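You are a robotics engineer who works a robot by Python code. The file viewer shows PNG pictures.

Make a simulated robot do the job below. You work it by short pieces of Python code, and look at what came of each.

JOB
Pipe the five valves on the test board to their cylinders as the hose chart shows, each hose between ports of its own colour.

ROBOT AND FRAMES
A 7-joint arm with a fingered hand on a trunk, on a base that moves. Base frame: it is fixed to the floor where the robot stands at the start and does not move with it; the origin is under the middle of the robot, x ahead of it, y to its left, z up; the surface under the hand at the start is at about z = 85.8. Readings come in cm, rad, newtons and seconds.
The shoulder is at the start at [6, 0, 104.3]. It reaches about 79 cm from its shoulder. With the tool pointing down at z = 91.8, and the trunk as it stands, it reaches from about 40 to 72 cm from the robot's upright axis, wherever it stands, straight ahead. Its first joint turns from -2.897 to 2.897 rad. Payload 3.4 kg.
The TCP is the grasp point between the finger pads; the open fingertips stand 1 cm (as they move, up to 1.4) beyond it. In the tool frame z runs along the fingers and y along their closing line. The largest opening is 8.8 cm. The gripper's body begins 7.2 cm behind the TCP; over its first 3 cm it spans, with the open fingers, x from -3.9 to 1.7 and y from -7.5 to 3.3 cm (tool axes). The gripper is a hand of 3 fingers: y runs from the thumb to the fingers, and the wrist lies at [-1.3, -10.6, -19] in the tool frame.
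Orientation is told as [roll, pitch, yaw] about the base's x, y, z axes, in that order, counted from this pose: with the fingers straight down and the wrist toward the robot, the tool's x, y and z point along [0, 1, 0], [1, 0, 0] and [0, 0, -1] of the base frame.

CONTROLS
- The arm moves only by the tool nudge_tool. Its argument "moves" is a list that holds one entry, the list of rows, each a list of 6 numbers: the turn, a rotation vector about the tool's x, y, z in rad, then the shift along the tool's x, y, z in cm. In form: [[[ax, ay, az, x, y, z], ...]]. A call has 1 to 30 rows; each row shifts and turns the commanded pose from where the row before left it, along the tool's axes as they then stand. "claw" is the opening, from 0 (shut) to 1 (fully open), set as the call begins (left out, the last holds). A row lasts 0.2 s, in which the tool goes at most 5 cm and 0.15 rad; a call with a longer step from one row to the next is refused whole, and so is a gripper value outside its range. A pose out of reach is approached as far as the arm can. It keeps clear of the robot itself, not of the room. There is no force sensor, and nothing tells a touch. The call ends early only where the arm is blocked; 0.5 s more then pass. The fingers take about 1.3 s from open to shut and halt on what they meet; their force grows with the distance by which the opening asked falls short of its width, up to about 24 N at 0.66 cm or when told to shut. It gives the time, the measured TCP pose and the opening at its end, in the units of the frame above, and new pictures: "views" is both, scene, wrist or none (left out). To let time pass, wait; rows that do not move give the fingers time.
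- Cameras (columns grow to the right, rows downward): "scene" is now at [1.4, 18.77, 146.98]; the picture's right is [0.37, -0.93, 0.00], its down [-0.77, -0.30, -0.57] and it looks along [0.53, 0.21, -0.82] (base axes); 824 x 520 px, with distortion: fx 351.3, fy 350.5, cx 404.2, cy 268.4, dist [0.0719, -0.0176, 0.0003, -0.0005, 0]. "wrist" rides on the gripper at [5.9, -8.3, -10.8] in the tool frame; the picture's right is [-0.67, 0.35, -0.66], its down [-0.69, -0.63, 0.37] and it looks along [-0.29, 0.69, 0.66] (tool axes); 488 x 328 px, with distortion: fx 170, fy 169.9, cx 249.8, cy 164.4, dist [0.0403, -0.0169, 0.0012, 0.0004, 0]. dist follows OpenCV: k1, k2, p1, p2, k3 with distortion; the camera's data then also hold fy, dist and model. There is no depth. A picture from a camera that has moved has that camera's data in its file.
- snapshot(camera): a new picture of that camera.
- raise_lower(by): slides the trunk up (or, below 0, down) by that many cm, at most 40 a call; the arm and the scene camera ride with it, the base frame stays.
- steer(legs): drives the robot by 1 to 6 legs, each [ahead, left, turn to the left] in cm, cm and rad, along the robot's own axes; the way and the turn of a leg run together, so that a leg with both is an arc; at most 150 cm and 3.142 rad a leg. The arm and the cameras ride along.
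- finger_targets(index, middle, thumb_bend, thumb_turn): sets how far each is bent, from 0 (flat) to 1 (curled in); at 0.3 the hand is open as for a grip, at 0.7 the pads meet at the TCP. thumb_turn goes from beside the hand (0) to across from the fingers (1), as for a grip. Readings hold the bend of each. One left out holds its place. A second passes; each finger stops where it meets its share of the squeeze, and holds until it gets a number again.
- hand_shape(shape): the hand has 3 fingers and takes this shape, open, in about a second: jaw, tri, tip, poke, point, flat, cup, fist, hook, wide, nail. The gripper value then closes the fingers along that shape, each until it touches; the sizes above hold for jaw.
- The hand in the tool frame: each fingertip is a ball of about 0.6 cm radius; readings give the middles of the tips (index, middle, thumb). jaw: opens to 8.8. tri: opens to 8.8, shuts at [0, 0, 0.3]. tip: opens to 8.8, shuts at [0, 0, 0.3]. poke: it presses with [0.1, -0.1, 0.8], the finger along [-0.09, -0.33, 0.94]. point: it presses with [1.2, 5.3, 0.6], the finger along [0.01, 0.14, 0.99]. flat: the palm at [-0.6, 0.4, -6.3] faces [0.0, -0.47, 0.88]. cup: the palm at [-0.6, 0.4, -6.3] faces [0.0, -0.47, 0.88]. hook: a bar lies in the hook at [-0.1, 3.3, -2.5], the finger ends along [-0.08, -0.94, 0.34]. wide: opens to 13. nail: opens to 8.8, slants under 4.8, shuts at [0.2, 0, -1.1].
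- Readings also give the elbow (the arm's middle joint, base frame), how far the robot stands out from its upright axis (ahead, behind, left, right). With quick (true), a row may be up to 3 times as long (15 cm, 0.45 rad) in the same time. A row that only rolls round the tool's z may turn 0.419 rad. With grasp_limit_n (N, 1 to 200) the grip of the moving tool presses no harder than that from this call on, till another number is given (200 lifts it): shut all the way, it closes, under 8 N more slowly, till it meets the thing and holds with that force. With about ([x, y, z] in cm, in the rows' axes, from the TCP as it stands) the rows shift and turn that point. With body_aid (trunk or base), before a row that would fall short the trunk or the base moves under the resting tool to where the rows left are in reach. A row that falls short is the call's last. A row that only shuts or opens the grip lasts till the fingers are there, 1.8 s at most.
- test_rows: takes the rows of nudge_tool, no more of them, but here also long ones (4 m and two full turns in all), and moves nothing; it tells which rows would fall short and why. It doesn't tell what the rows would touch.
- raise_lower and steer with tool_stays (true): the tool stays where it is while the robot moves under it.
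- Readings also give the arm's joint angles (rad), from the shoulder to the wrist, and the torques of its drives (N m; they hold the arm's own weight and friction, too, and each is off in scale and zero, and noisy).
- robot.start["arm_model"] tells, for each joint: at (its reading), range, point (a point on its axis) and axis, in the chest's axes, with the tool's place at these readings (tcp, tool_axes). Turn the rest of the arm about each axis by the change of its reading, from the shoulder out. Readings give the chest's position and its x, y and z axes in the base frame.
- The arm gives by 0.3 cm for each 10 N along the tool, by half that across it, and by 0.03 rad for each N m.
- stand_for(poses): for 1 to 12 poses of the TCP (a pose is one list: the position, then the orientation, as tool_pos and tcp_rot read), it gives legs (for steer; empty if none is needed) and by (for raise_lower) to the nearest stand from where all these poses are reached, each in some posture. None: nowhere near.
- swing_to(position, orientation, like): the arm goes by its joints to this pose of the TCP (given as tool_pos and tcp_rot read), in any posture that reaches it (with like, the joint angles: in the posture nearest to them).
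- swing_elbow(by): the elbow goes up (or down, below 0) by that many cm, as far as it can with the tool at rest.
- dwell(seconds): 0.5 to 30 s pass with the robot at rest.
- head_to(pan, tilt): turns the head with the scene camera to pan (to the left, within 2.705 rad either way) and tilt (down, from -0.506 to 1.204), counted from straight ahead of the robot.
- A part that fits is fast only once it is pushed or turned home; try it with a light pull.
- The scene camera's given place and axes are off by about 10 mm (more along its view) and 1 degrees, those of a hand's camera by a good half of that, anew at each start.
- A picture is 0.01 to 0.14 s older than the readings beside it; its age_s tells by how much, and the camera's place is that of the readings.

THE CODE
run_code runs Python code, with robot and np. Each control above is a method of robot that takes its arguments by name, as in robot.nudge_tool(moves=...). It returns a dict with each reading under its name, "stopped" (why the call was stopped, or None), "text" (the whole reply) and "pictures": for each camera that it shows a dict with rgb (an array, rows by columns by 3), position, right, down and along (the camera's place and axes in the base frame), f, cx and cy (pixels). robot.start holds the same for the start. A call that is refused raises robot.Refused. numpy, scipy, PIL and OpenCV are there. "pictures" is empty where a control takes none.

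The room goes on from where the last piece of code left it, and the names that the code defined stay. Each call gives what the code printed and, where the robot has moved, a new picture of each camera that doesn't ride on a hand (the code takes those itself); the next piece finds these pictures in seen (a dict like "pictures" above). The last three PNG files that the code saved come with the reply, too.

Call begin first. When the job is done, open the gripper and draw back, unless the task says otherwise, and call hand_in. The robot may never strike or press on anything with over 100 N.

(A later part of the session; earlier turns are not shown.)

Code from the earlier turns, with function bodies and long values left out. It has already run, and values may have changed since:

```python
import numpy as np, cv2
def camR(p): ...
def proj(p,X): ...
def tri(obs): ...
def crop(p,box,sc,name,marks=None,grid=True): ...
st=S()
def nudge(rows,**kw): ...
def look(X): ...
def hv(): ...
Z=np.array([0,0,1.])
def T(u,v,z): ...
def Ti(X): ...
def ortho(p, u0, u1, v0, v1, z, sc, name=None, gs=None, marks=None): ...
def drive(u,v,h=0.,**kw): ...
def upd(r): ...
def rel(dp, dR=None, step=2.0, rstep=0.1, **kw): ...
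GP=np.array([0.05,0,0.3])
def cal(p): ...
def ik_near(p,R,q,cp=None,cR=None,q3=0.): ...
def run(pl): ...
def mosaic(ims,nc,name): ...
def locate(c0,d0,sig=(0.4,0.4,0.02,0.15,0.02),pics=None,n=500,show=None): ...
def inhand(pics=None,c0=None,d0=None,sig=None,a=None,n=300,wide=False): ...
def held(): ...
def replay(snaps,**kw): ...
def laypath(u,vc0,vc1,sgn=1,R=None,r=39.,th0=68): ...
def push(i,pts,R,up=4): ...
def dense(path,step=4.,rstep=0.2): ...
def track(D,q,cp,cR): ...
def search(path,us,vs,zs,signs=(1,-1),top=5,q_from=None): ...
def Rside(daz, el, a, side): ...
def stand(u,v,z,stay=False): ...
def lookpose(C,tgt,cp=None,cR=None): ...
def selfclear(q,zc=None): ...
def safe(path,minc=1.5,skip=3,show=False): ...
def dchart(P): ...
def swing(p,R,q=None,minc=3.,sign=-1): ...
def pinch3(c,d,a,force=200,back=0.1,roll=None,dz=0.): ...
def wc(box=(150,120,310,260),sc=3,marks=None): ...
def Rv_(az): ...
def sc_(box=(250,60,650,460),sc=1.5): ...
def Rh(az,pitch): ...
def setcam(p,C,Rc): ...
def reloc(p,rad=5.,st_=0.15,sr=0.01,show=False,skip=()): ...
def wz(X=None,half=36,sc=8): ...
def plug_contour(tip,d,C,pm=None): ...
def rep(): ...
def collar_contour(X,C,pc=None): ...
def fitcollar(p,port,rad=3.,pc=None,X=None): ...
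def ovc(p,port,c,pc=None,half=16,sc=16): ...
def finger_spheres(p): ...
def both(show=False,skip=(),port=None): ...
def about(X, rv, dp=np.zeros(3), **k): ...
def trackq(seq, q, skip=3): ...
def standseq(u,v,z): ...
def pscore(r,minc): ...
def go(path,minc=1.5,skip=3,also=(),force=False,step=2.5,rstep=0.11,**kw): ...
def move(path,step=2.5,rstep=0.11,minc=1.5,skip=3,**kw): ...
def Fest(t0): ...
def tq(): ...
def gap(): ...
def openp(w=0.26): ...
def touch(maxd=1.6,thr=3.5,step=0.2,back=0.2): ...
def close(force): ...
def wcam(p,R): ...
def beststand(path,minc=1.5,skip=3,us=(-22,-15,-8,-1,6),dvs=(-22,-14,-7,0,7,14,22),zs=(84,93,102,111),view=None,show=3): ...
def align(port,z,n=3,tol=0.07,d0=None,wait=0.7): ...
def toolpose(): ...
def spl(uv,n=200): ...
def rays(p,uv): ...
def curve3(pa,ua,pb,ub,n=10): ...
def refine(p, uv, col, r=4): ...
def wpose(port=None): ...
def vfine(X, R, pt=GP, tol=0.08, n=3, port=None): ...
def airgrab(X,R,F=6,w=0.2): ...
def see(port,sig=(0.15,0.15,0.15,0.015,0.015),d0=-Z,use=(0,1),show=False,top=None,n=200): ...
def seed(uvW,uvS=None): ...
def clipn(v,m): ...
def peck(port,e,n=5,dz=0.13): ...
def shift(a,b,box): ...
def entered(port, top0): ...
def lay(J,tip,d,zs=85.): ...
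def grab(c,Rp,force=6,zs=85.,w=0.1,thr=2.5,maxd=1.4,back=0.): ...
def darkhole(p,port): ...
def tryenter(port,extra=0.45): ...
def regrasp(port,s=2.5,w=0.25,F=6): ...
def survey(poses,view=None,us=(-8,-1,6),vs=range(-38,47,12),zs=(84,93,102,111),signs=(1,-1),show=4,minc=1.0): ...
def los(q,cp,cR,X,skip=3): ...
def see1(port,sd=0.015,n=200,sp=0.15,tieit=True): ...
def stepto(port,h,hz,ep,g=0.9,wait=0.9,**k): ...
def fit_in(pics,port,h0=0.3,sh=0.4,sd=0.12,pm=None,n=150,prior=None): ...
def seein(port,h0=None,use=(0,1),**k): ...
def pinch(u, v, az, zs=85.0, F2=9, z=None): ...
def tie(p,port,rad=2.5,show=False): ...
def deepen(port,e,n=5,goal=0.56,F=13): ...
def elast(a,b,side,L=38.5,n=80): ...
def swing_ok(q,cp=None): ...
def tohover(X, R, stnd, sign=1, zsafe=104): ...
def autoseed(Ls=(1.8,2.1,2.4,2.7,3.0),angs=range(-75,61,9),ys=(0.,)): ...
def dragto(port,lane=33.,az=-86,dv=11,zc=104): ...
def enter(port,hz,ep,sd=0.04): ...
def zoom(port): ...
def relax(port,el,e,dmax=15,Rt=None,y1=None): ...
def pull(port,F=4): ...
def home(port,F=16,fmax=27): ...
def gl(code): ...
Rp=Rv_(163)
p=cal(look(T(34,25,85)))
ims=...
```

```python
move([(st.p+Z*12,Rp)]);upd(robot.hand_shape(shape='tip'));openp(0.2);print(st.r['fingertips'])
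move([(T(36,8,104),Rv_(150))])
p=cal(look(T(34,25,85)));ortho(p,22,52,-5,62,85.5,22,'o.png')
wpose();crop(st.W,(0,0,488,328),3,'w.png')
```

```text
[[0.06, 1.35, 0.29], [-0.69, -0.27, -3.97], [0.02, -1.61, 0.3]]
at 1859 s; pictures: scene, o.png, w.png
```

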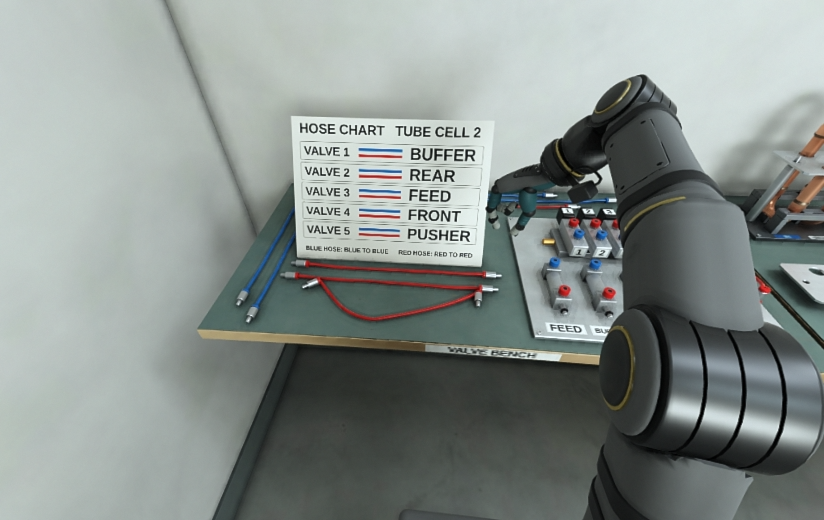

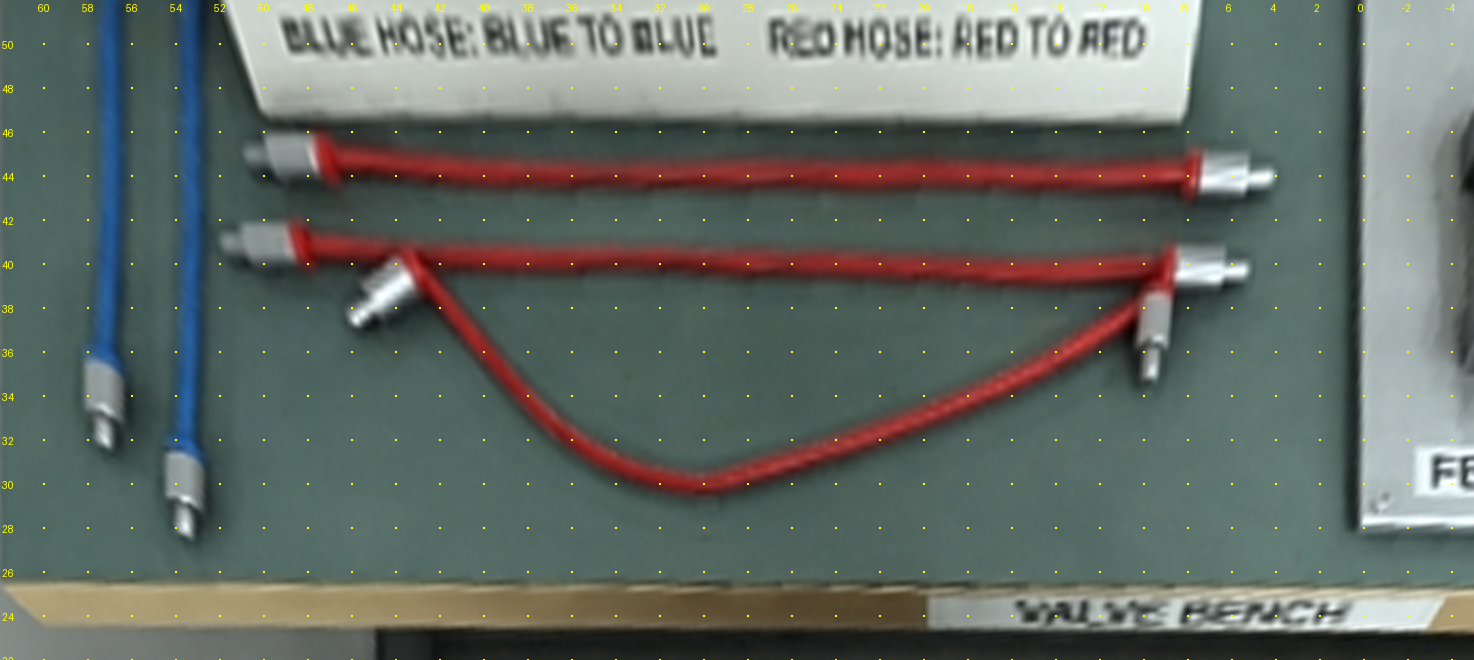

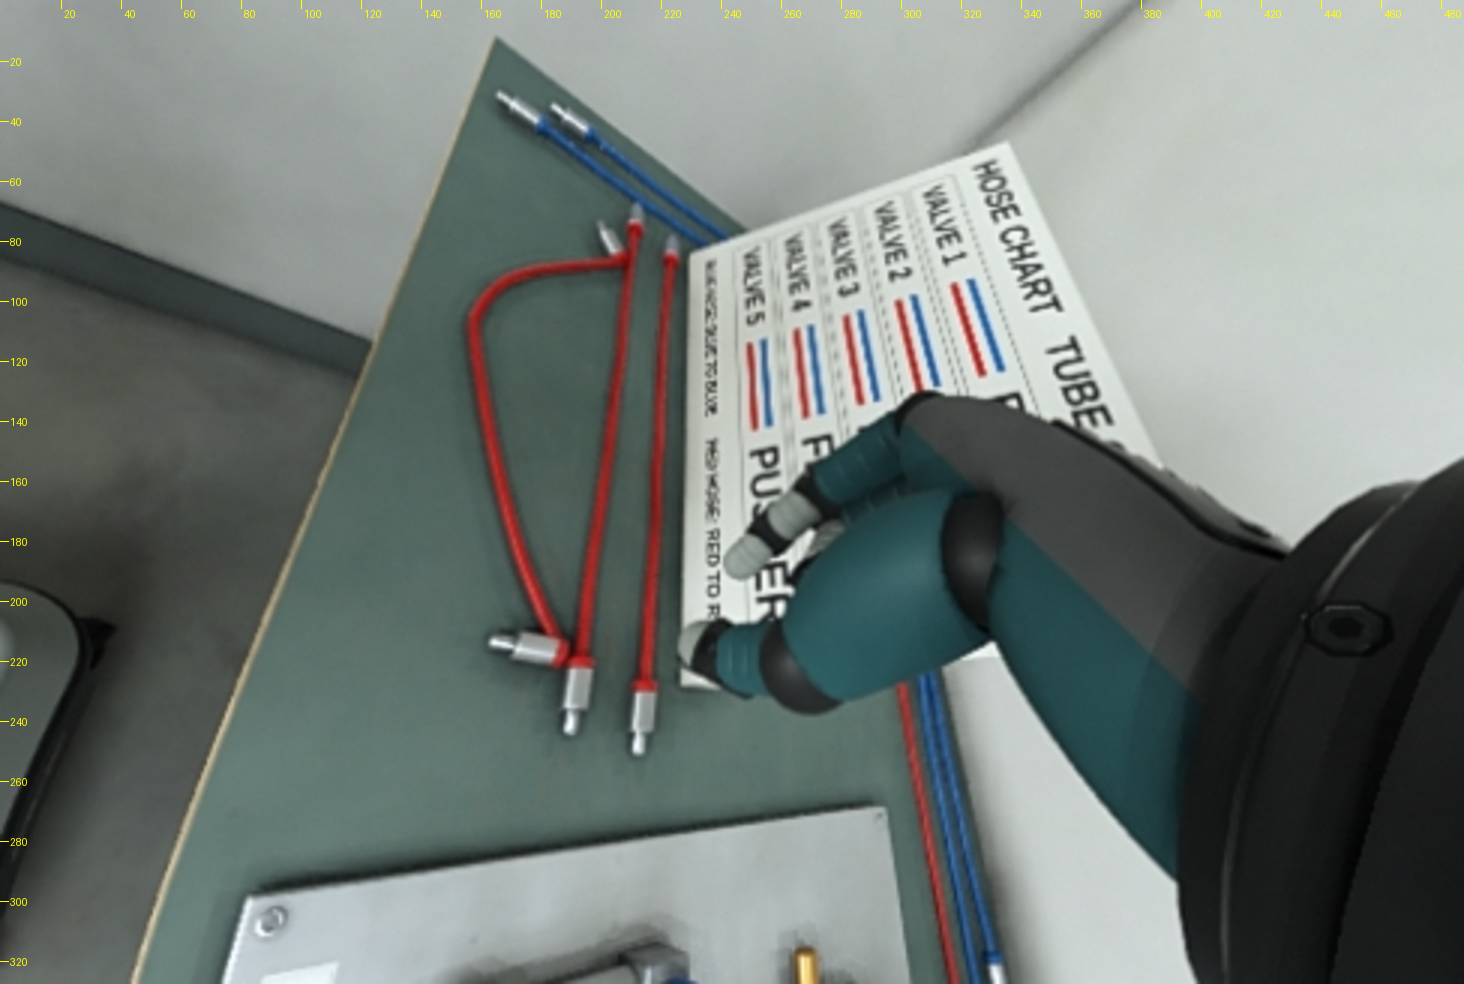

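```python
tohover(T(36,14,89.5),Rv_(-62),(6,32,104))
wpose();look(T(32,8,85))
ortho(st.W,31,45,3,19,85.65,55,'o.png')
```

```text
base [ 5.731 32.263 -0.009]
swung [ 0.31  0.29 -0.04  2.07 -0.47  1.28  2.55] dq 0.04 (5.1, 'chart', 3)
at [36.  13.9 89.5] [ 0.31  0.29 -0.04  2.06 -0.48  1.28  2.55]
at 1873 s; pictures: scene, o.png
```

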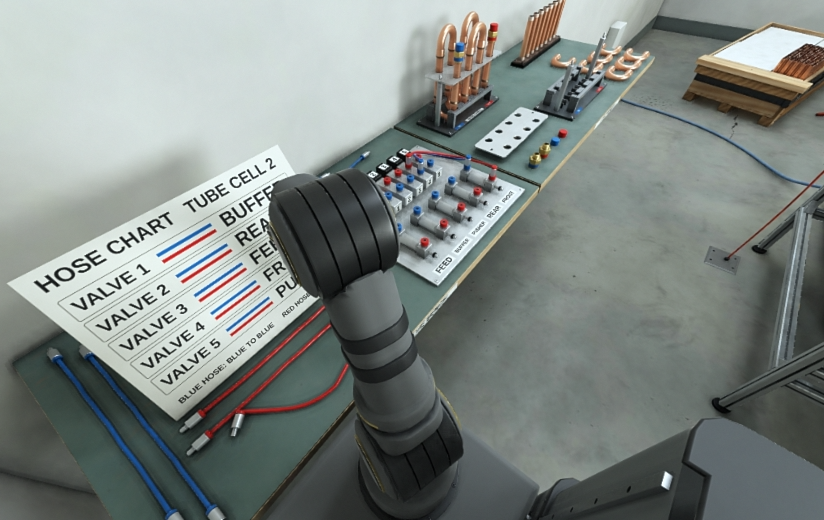

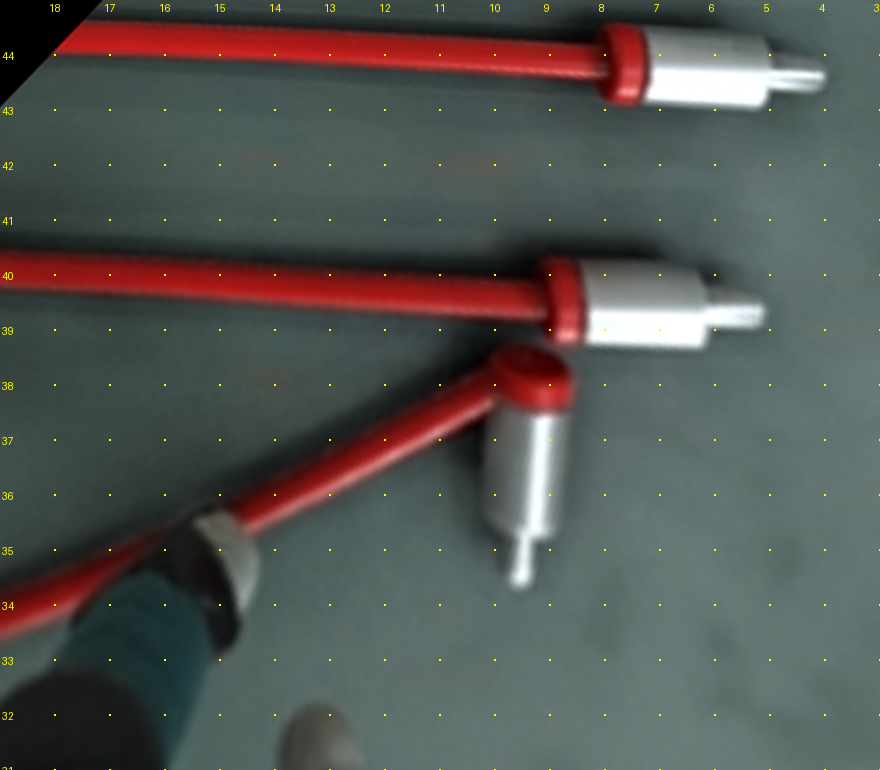

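```python
port='c3r';st.mono=True;st.held=True;st.notie=False
if pinch(37.13,11.52,-62):
    move([(T(37,10,93),Rv_(-68)),(T(37,6,97),Rh(-80,10))],step=1.2,minc=0.3);print(gap())
    drive(6,15,tool_stays=True);drive(6,2);print(gap());ims.append(wc((190,160,290,240),5))
    p=cal(look(T(35,15,85)));ortho(p,22,60,-30,55,85.4,14,'o.png');mosaic(ims,4,'m.png')
```

```text
frame shift [0. 0. 0.]
touch at z 85.72 F 6.4
err [ 0.05 -0.07 -0.12] open 2.06
gap 1.21 [[0.47, 0.76, 0.56], [-0.69, -0.27, -4.8], [0.23, -0.45, 0.37]]
1.3 1.3 1.1400000000000001
at 1886 s; pictures: scene, m.png
```

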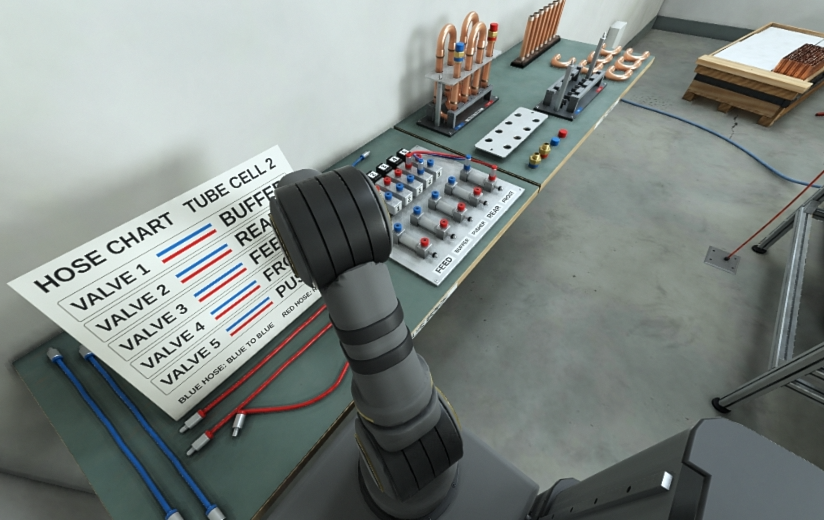

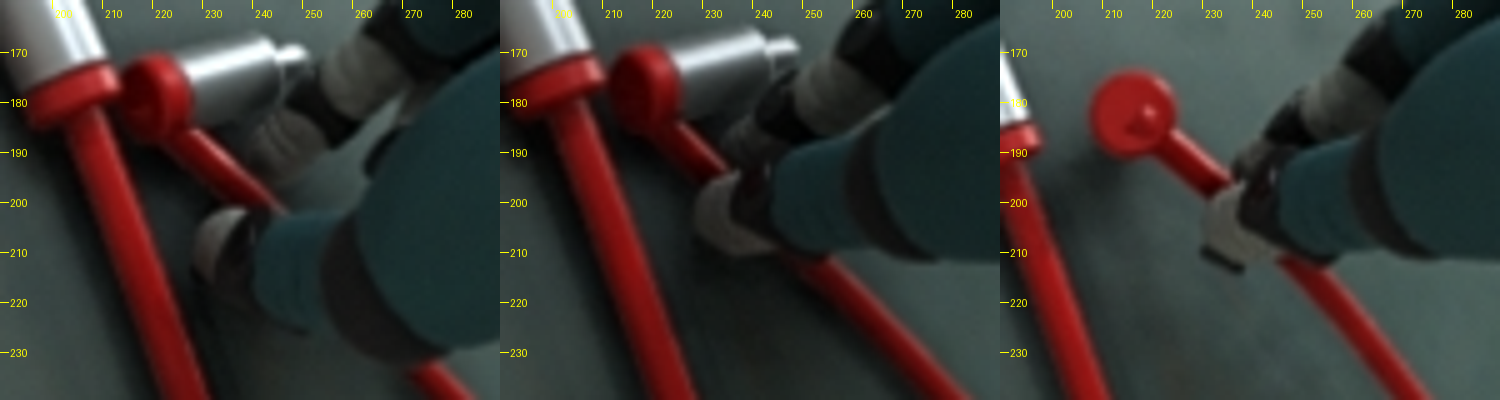

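```python
Rp=Rv_(-68)
move([(T(35.5,8,90.2),Rp),(T(35.3,7.5,89.0),Rp),(T(34.9,9,88.2),Rp),(T(34.5,10.3,87.2),Rp),(T(34.3,11,86.3),Rp)],step=0.6,minc=-0.5)
openp(0.2);move([(T(33.5,13.5,89.5),Rp)],step=1.,minc=-0.5)
wpose();ortho(st.W,29,43,2,18,85.65,55,'o.png');print(st.r['fingertips'])
```

```text
[[0.01, 1.49, 0.3], [-0.73, -0.32, -3.89], [0.01, -1.54, 0.26]]
at 1893 s; pictures: scene, o.png
```

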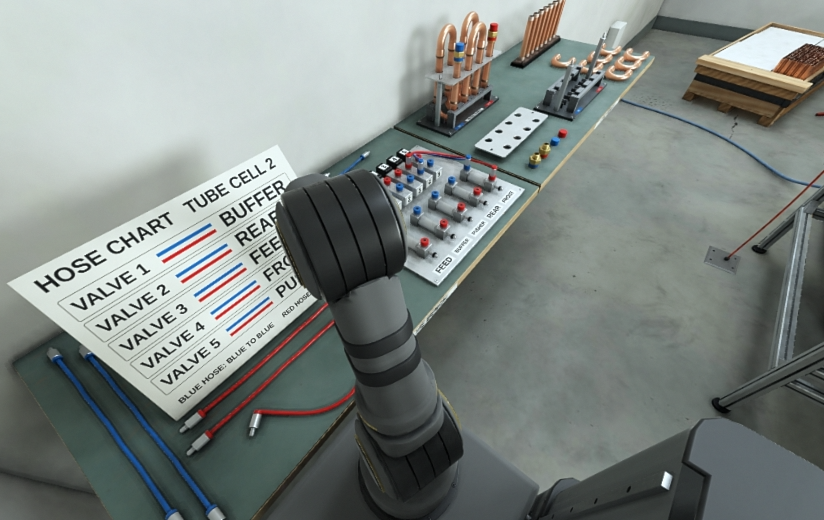

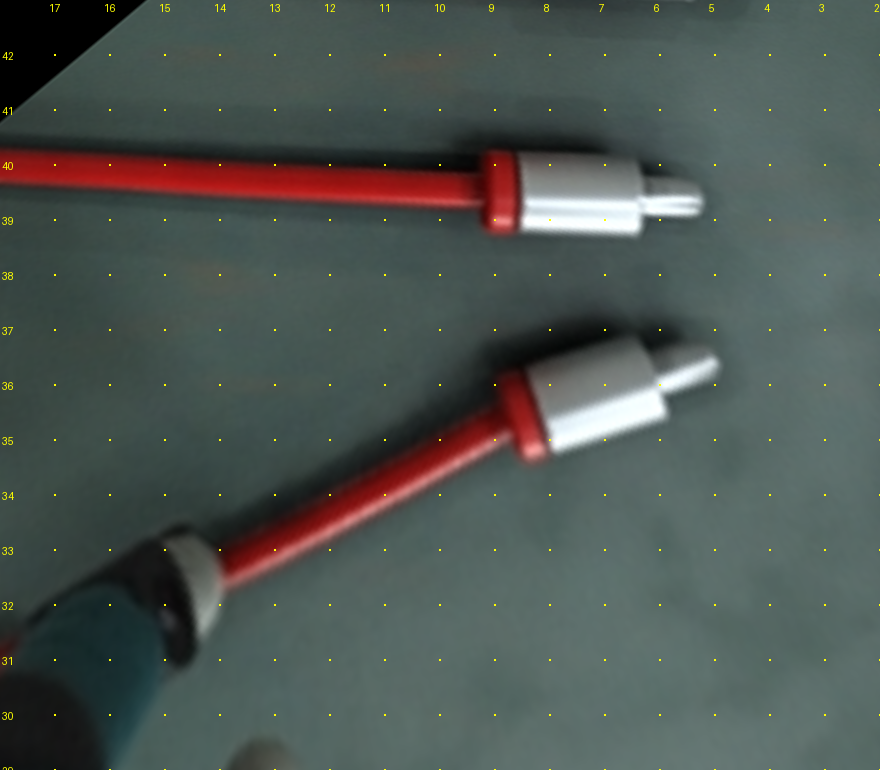

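```python
def pinch(u,v,az,zs=85.,F2=9,back=0.14):
    X=T(u,v,zs+0.4);dR=camR(st.wp)@camR(st.W).T;X2=st.wp['position']+dR@(X-st.W['position'])
    ok=grab(X2,Rv_(az),6,zs=zs,back=back);ims[:]=[st.im0,st.im1]
    if ok:
        rel(Z*1,step=0.4);g1=gap();rel(Z*2,step=0.6);g2=gap();nudge([[0]*6]*2,claw=0.,grasp_limit_n=F2);ims.append(wc((190,160,290,240),5));print(g1,g2,gap())
    mosaic(ims,3,'m.png');return ok and gap()>1.25
if pinch(34.35,10.65,-62.5):
    move([(T(37,9,93),Rv_(-68)),(T(39,6,97),Rh(-80,10))],step=1.2,minc=0.3);print(gap())
    drive(6,15,tool_stays=True);drive(6,2);print(gap());ims.append(wc((190,160,290,240),5))
    p=cal(look(T(35,15,85)));ortho(p,22,60,-30,55,85.4,14,'o.png');mosaic(ims,4,'m.png')
```

```text
touch at z 85.72 F 3.3
err [-0.02 -0.11 -0.12] open 2.09
gap 1.41 [[0.09, 0.56, 0.44], [-0.77, -0.26, -4.41], [0.04, -0.85, 0.4]]
1.4100000000000001 1.4100000000000001 1.4100000000000001
1.34
base [ 6.035 15.064 -0.013]
base [ 5.977  2.307 -0.006]
1.34
at 1929 s; pictures: scene, o.png, m.png
```

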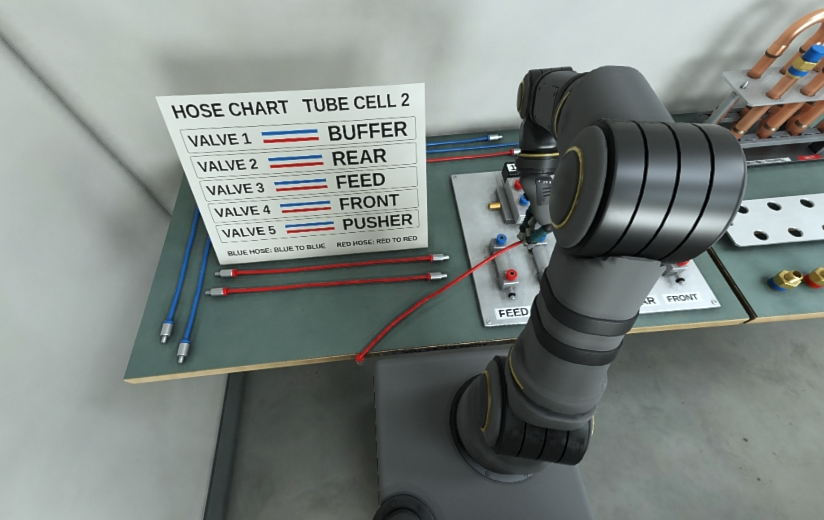

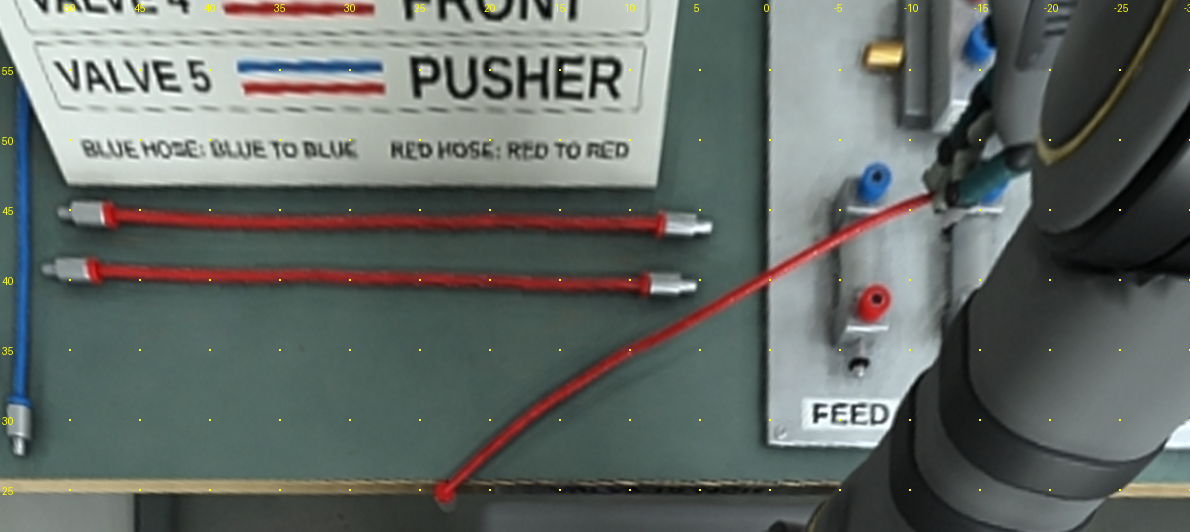

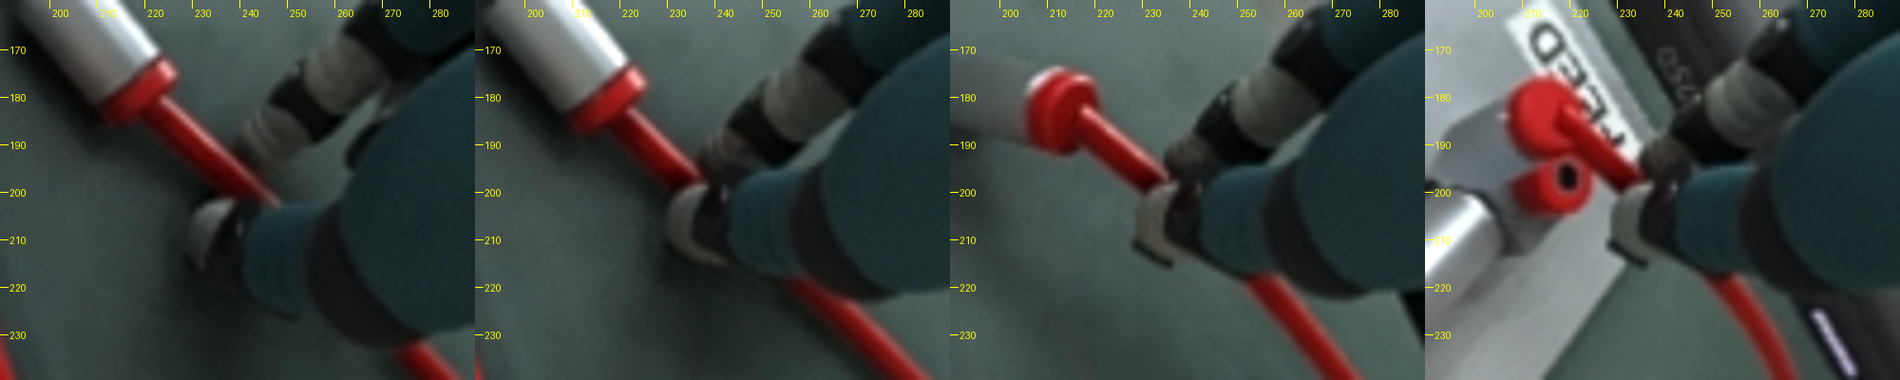

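```python
path=[(T(43,-8,99),Rh(-98,10)),(T(47,-12,99),Rh(-108,10))]
go(path,also=[(T(44,-19,98),Rh(-108,12))],step=1.0,us=(-1,6),dvs=(7,14,21,28),zs=(102,108,111));print(gap(),st.q.round(2))
p=cal(look(T(35,10,85)));ortho(p,22,60,-30,55,85.4,14,'o.png');mosaic([wc((190,160,290,240),5)],4,'m.png')
```

```text
-0.23 [ 0.32  0.61 -0.13  1.25  0.13  1.95  2.94]
at 1938 s; pictures: scene, o.png, m.png
```

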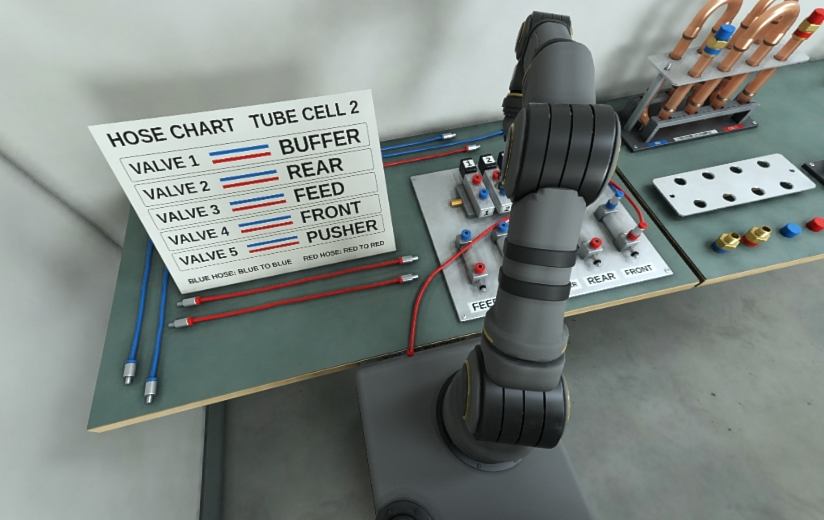

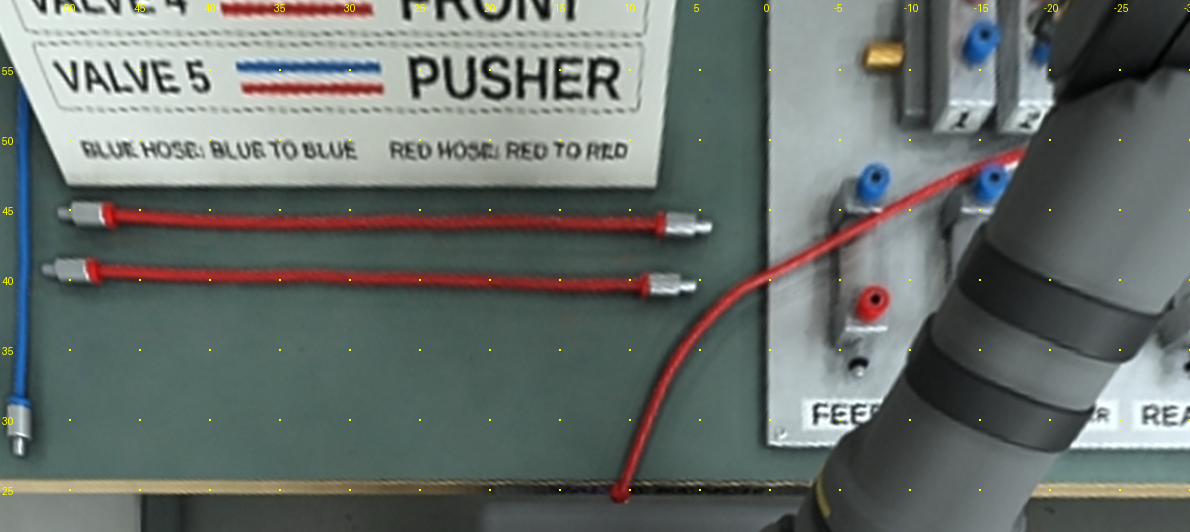

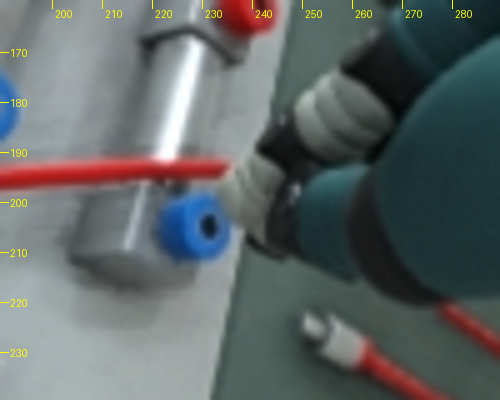

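```python
nudge([[0]*6]*3,claw=0.3,grasp_limit_n=200);upd(robot.dwell(seconds=0.8));print(st.r['fingertips'])
move([(T(45,-18,100),Rv_(-70))]);wpose();A=st.W
move([(T(40,-22,100),Rv_(-60))]);wpose();B=st.W;print(list(A.get('m',[])),list(B.get('m',[])))
mosaic([crop(A,(40,40,340,328),3.1,None),crop(B,(40,40,340,328),3.1,None)],2,'m.png')
```

```text
[[0.01, 1.86, 0.26], [-0.71, -0.31, -3.95], [0.0, -1.98, 0.32]]
['c1b', 'c2b', 'c3b', 'v2b', 'v3b', 'v5b', 'v3r'] ['c3b', 'c2r', 'c3r', 'v3b']
at 1949 s; pictures: scene, m.png
```

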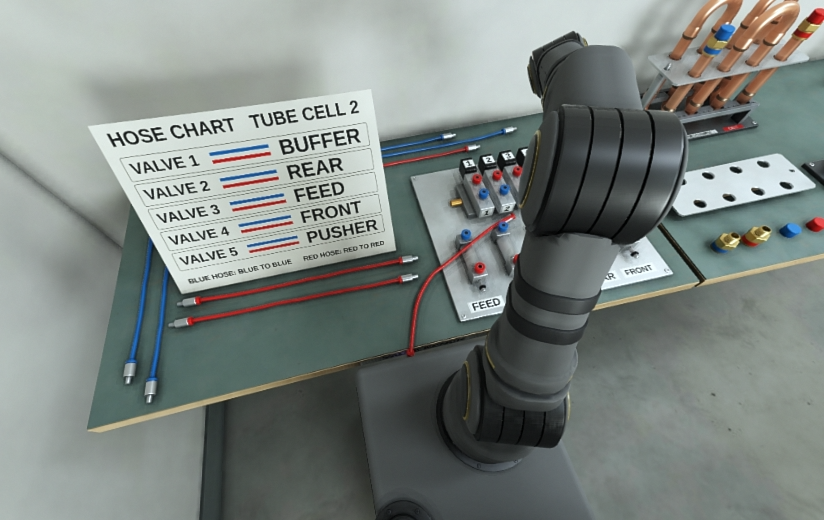

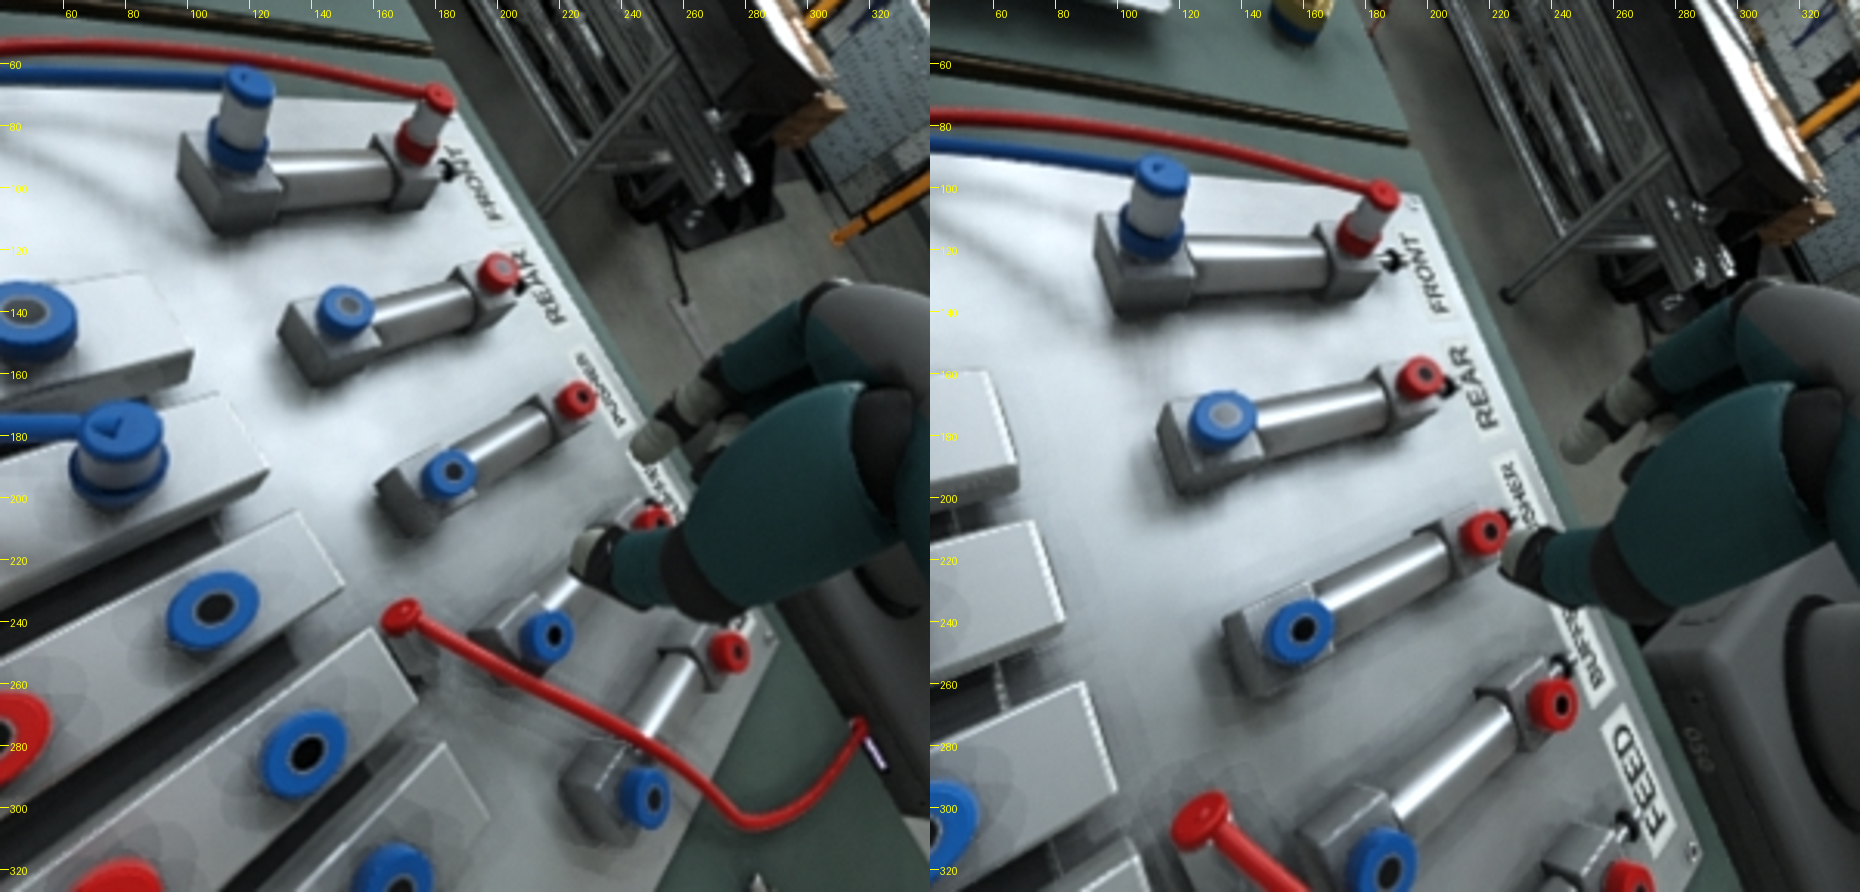

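```python
move([(T(45,-12,98),Rv_(-65))]);wpose();B=st.W;print(list(B.get('m',[])))
mosaic([crop(A,(140,200,290,320),6,None),crop(B,(140,130,290,250),6,None)],2,'m.png')
```

```text
['c1b', 'c2b', 'c3b', 'c4b', 'v1b', 'v2b', 'v3b', 'v1r', 'v2r']
at 1954 s; pictures: scene, m.png
```

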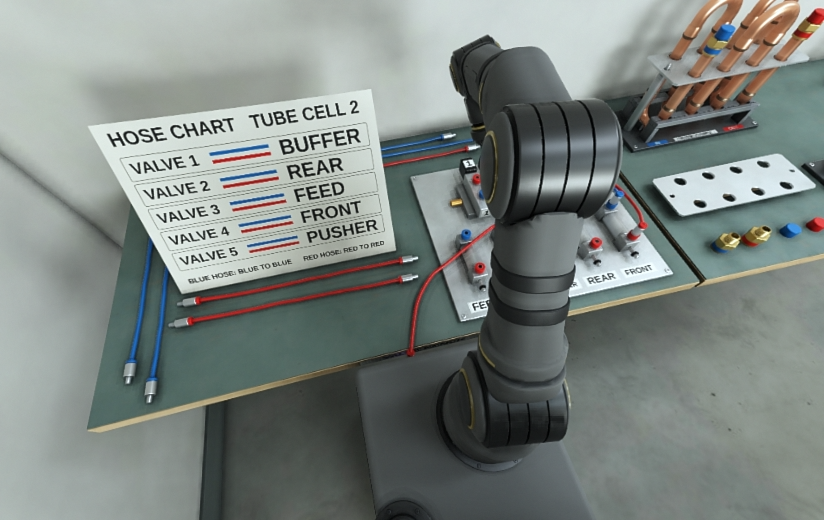

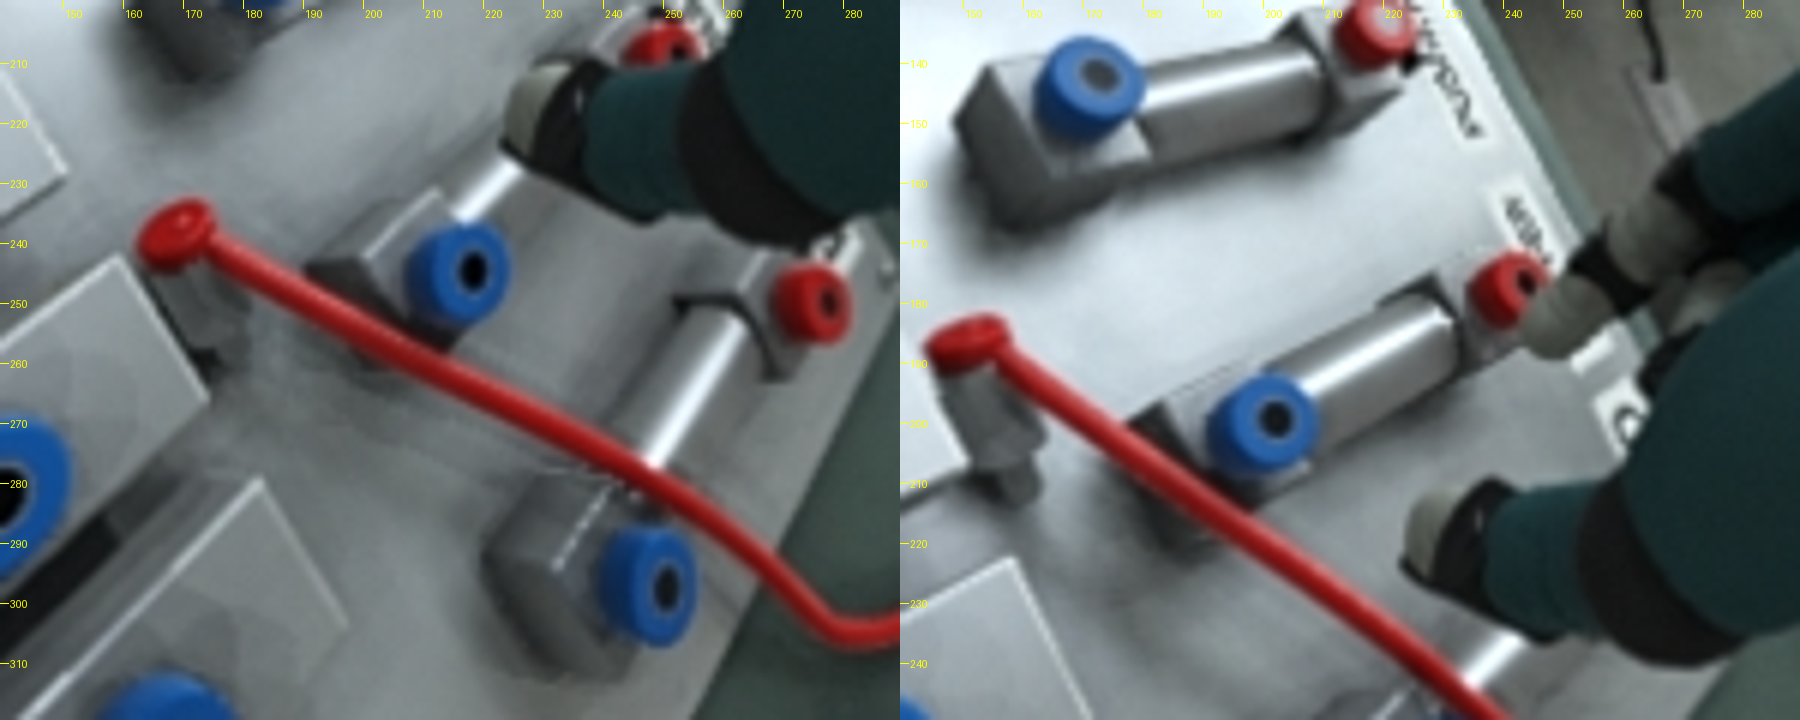

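```python
Jn,res=tri([(A,(169.5,238)),(B,(152.5,186))]);print(Ti(Jn),res)
move([(T(41,-13,97),Rv_(-65))]);wpose();Cc=st.W;print(list(Cc.get('m',[])))
mosaic([crop(Cc,(90,150,270,300),6,None,proj(Cc,Jn)),ortho(B,38,52,-22,-4,Jn[2],45,None)],2,'m.png')
```

```text
[ 47.446 -17.641  87.746] [array([ 0.5, -0.3]), array([-0.6,  0.2])]
['c1b', 'c2b', 'c4b', 'c1r', 'c2r', 'v2b']
at 1959 s; pictures: scene, m.png
```

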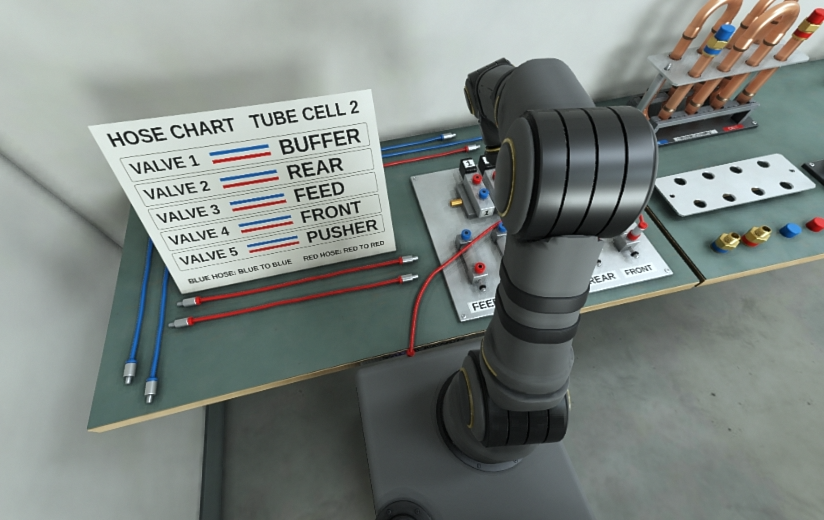

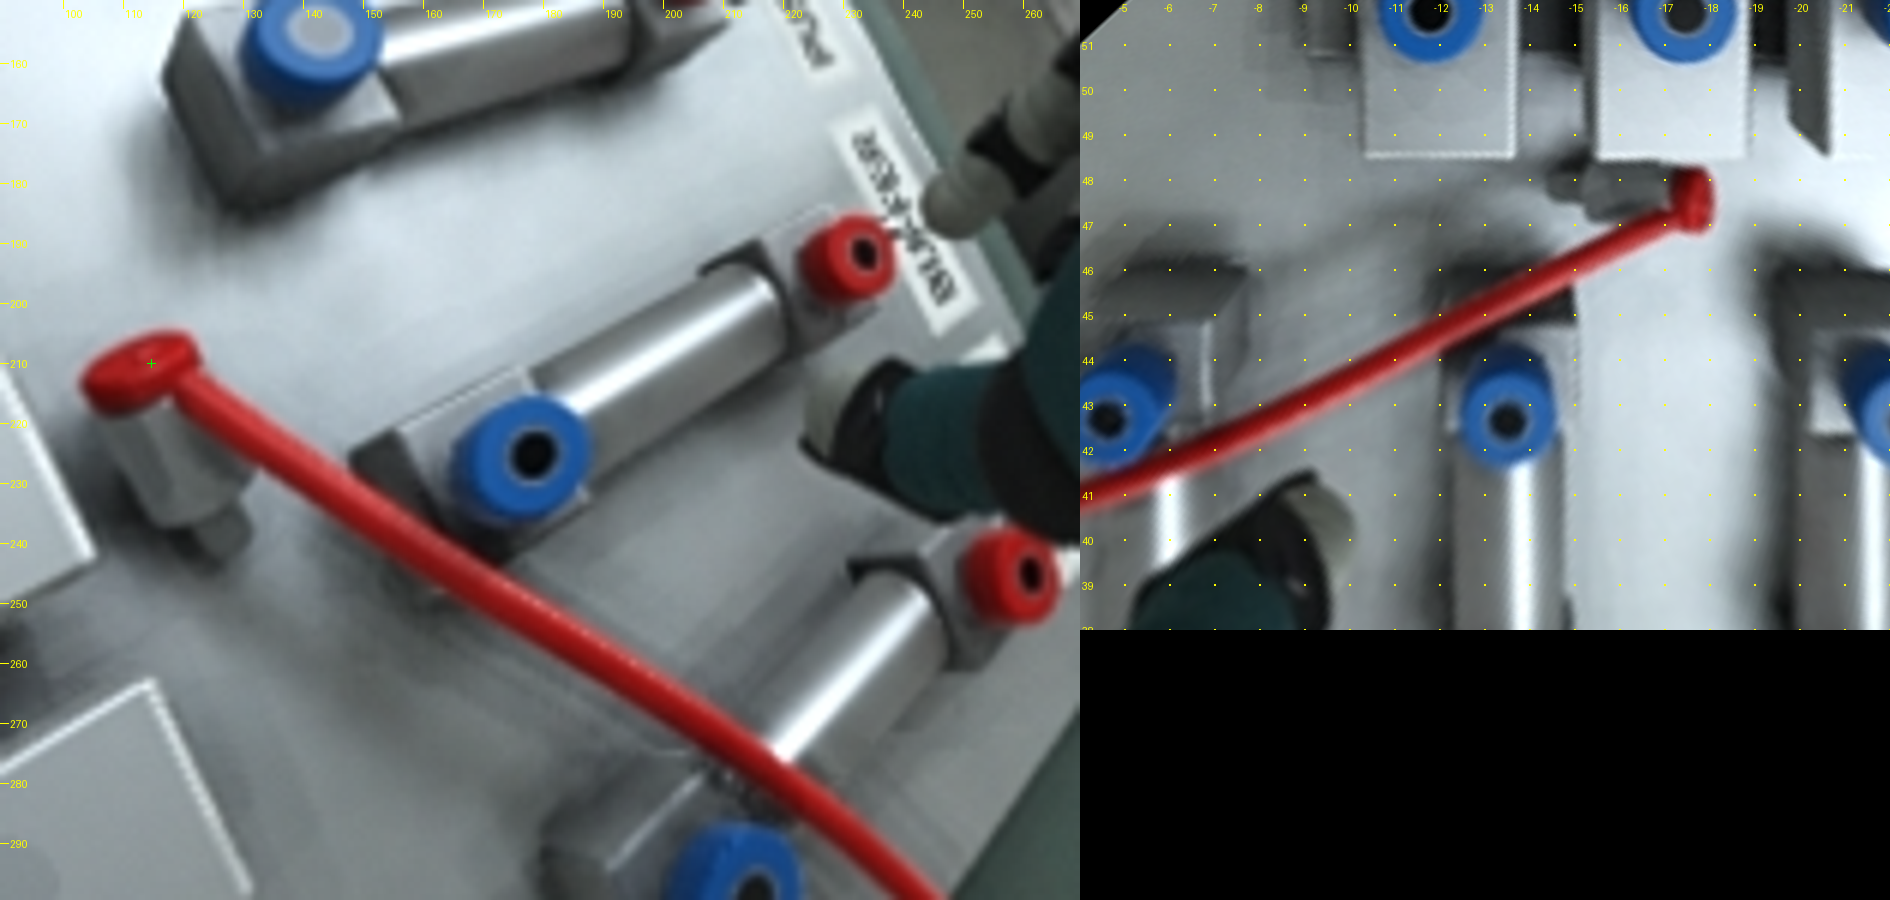

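```python
ua=refine(Cc,[(150,234),(170,247),(190,259),(210,272),(228,285)],'r');ub=refine(B,[(165,195),(180,205.5),(200,219),(220,233),(240,248),(255,260)],'r')
Cv=curve3(Cc,ua,B,ub,6);print(np.c_[Ti(Cv[:,:3]),Cv[:,3]].round(2))
```

```text
[[ 46.07 -14.13  88.7    0.  ]
 [ 45.41 -12.54  89.03   0.  ]
 [ 44.56 -10.88  89.08   0.  ]
 [ 43.62  -9.09  89.05   0.02]
 [ 42.58  -7.07  88.85   0.  ]
 [ 41.66  -4.92  88.78   0.01]]
at 1959 s; pictures: none, as the robot has not moved
```

```python
Rp=Rv_(117);X=T(43.75,-9.35,88.95)
openp(0.15);tohover(X+Z*7,Rp,(-6,-12,98))
def airpinch(X,Rp,w=0.13,F2=9):
    openp(w);move([(X+Z*2.5-Rp@GP,Rp)],minc=-3,step=1.2);vfine(X+Z*1.2,Rp,n=2,tol=0.15);e=vfine(X,Rp);print(Ti(e).round(2),list(st.W.get('m',[])));ims[:]=[wc((190,160,290,240),5)]
    g=close(6);print('gap %.2f'%g,st.r['fingertips']);ims.append(wc((190,160,290,240),5))
    if g>1.36:
        rel(Z*1,step=0.4);g1=gap();rel(Z*1.5,step=0.6);g2=gap();nudge([[0]*6]*2,claw=0.,grasp_limit_n=F2);ims.append(wc((190,160,290,240),5));print(g1,g2,gap())
    mosaic(ims,3,'m.png');return g>1.36 and gap()>1.3
airpinch(X,Rp)
```

```text
base [ -5.898 -12.166  -0.006]
swung [ 0.3   0.06  0.21  1.91  0.52  0.67 -0.89] dq 0.21 (9.2, 'cyl', 0)
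at [44.  -9.3 95.9] [ 0.29  0.07  0.21  1.9   0.52  0.67 -0.89]
[-0.03  0.03 -0.02] ['c1b', 'c1r', 'v3b']
gap 1.42 [[0.06, 0.71, 0.43], [-0.75, -0.3, -4.81], [0.03, -0.71, 0.39]]
1.3900000000000001 1.3900000000000001 1.47
at 1990 s; pictures: scene, m.png
```

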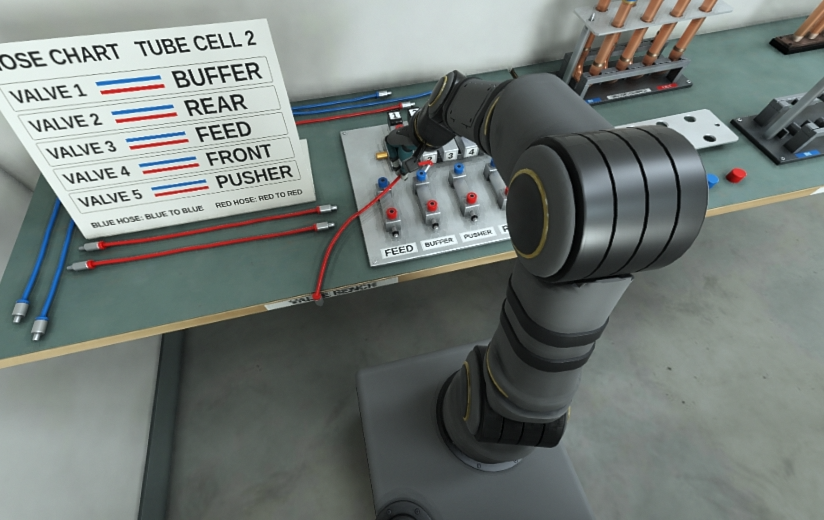

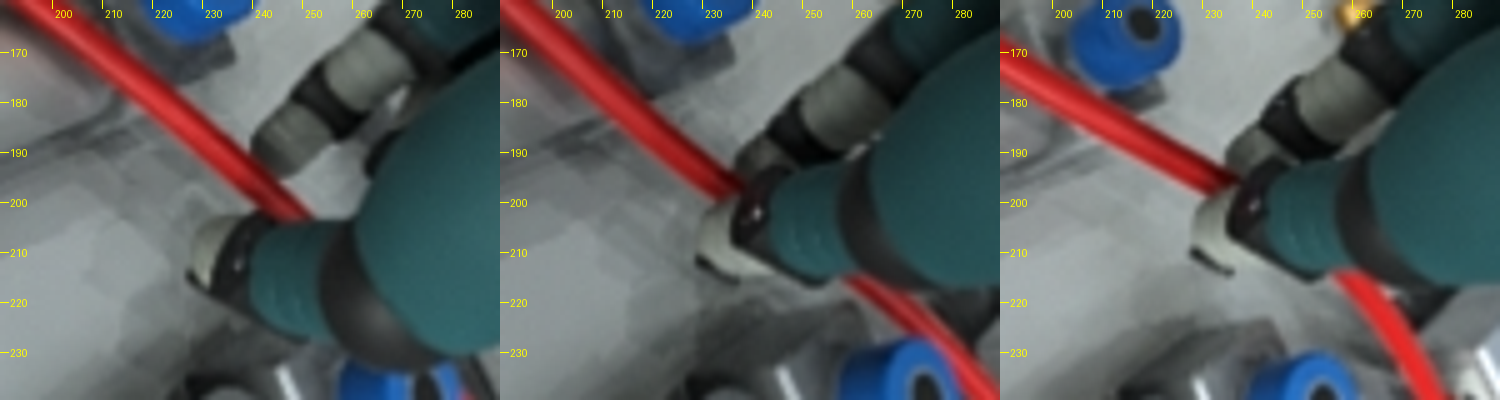

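```python
path=[(T(44,-8,100),Rv_(117)),(T(42,-2,110),Rv_(110))];also=[(T(37,12,120),Rv_(100)),(T(35,30,121),Rv_(92))]
go(path,also=also,step=1.0,force=True,zs=(102,111));print(gap())
look(T(36,5,95));ims=[sc_((280,130,540,400),3),wc((130,110,330,290),4)];mosaic(ims,2,'m.png')
```

```text
1.84 (-15, 11.0, 102) 0.53 0.46 (3.3, 'valves', 3) [-0.33  0.24  0.2   1.   -0.34  1.33  0.46] 
base [-15.156  11.656  -0.011]
1.47
at 2005 s; pictures: scene, m.png
```

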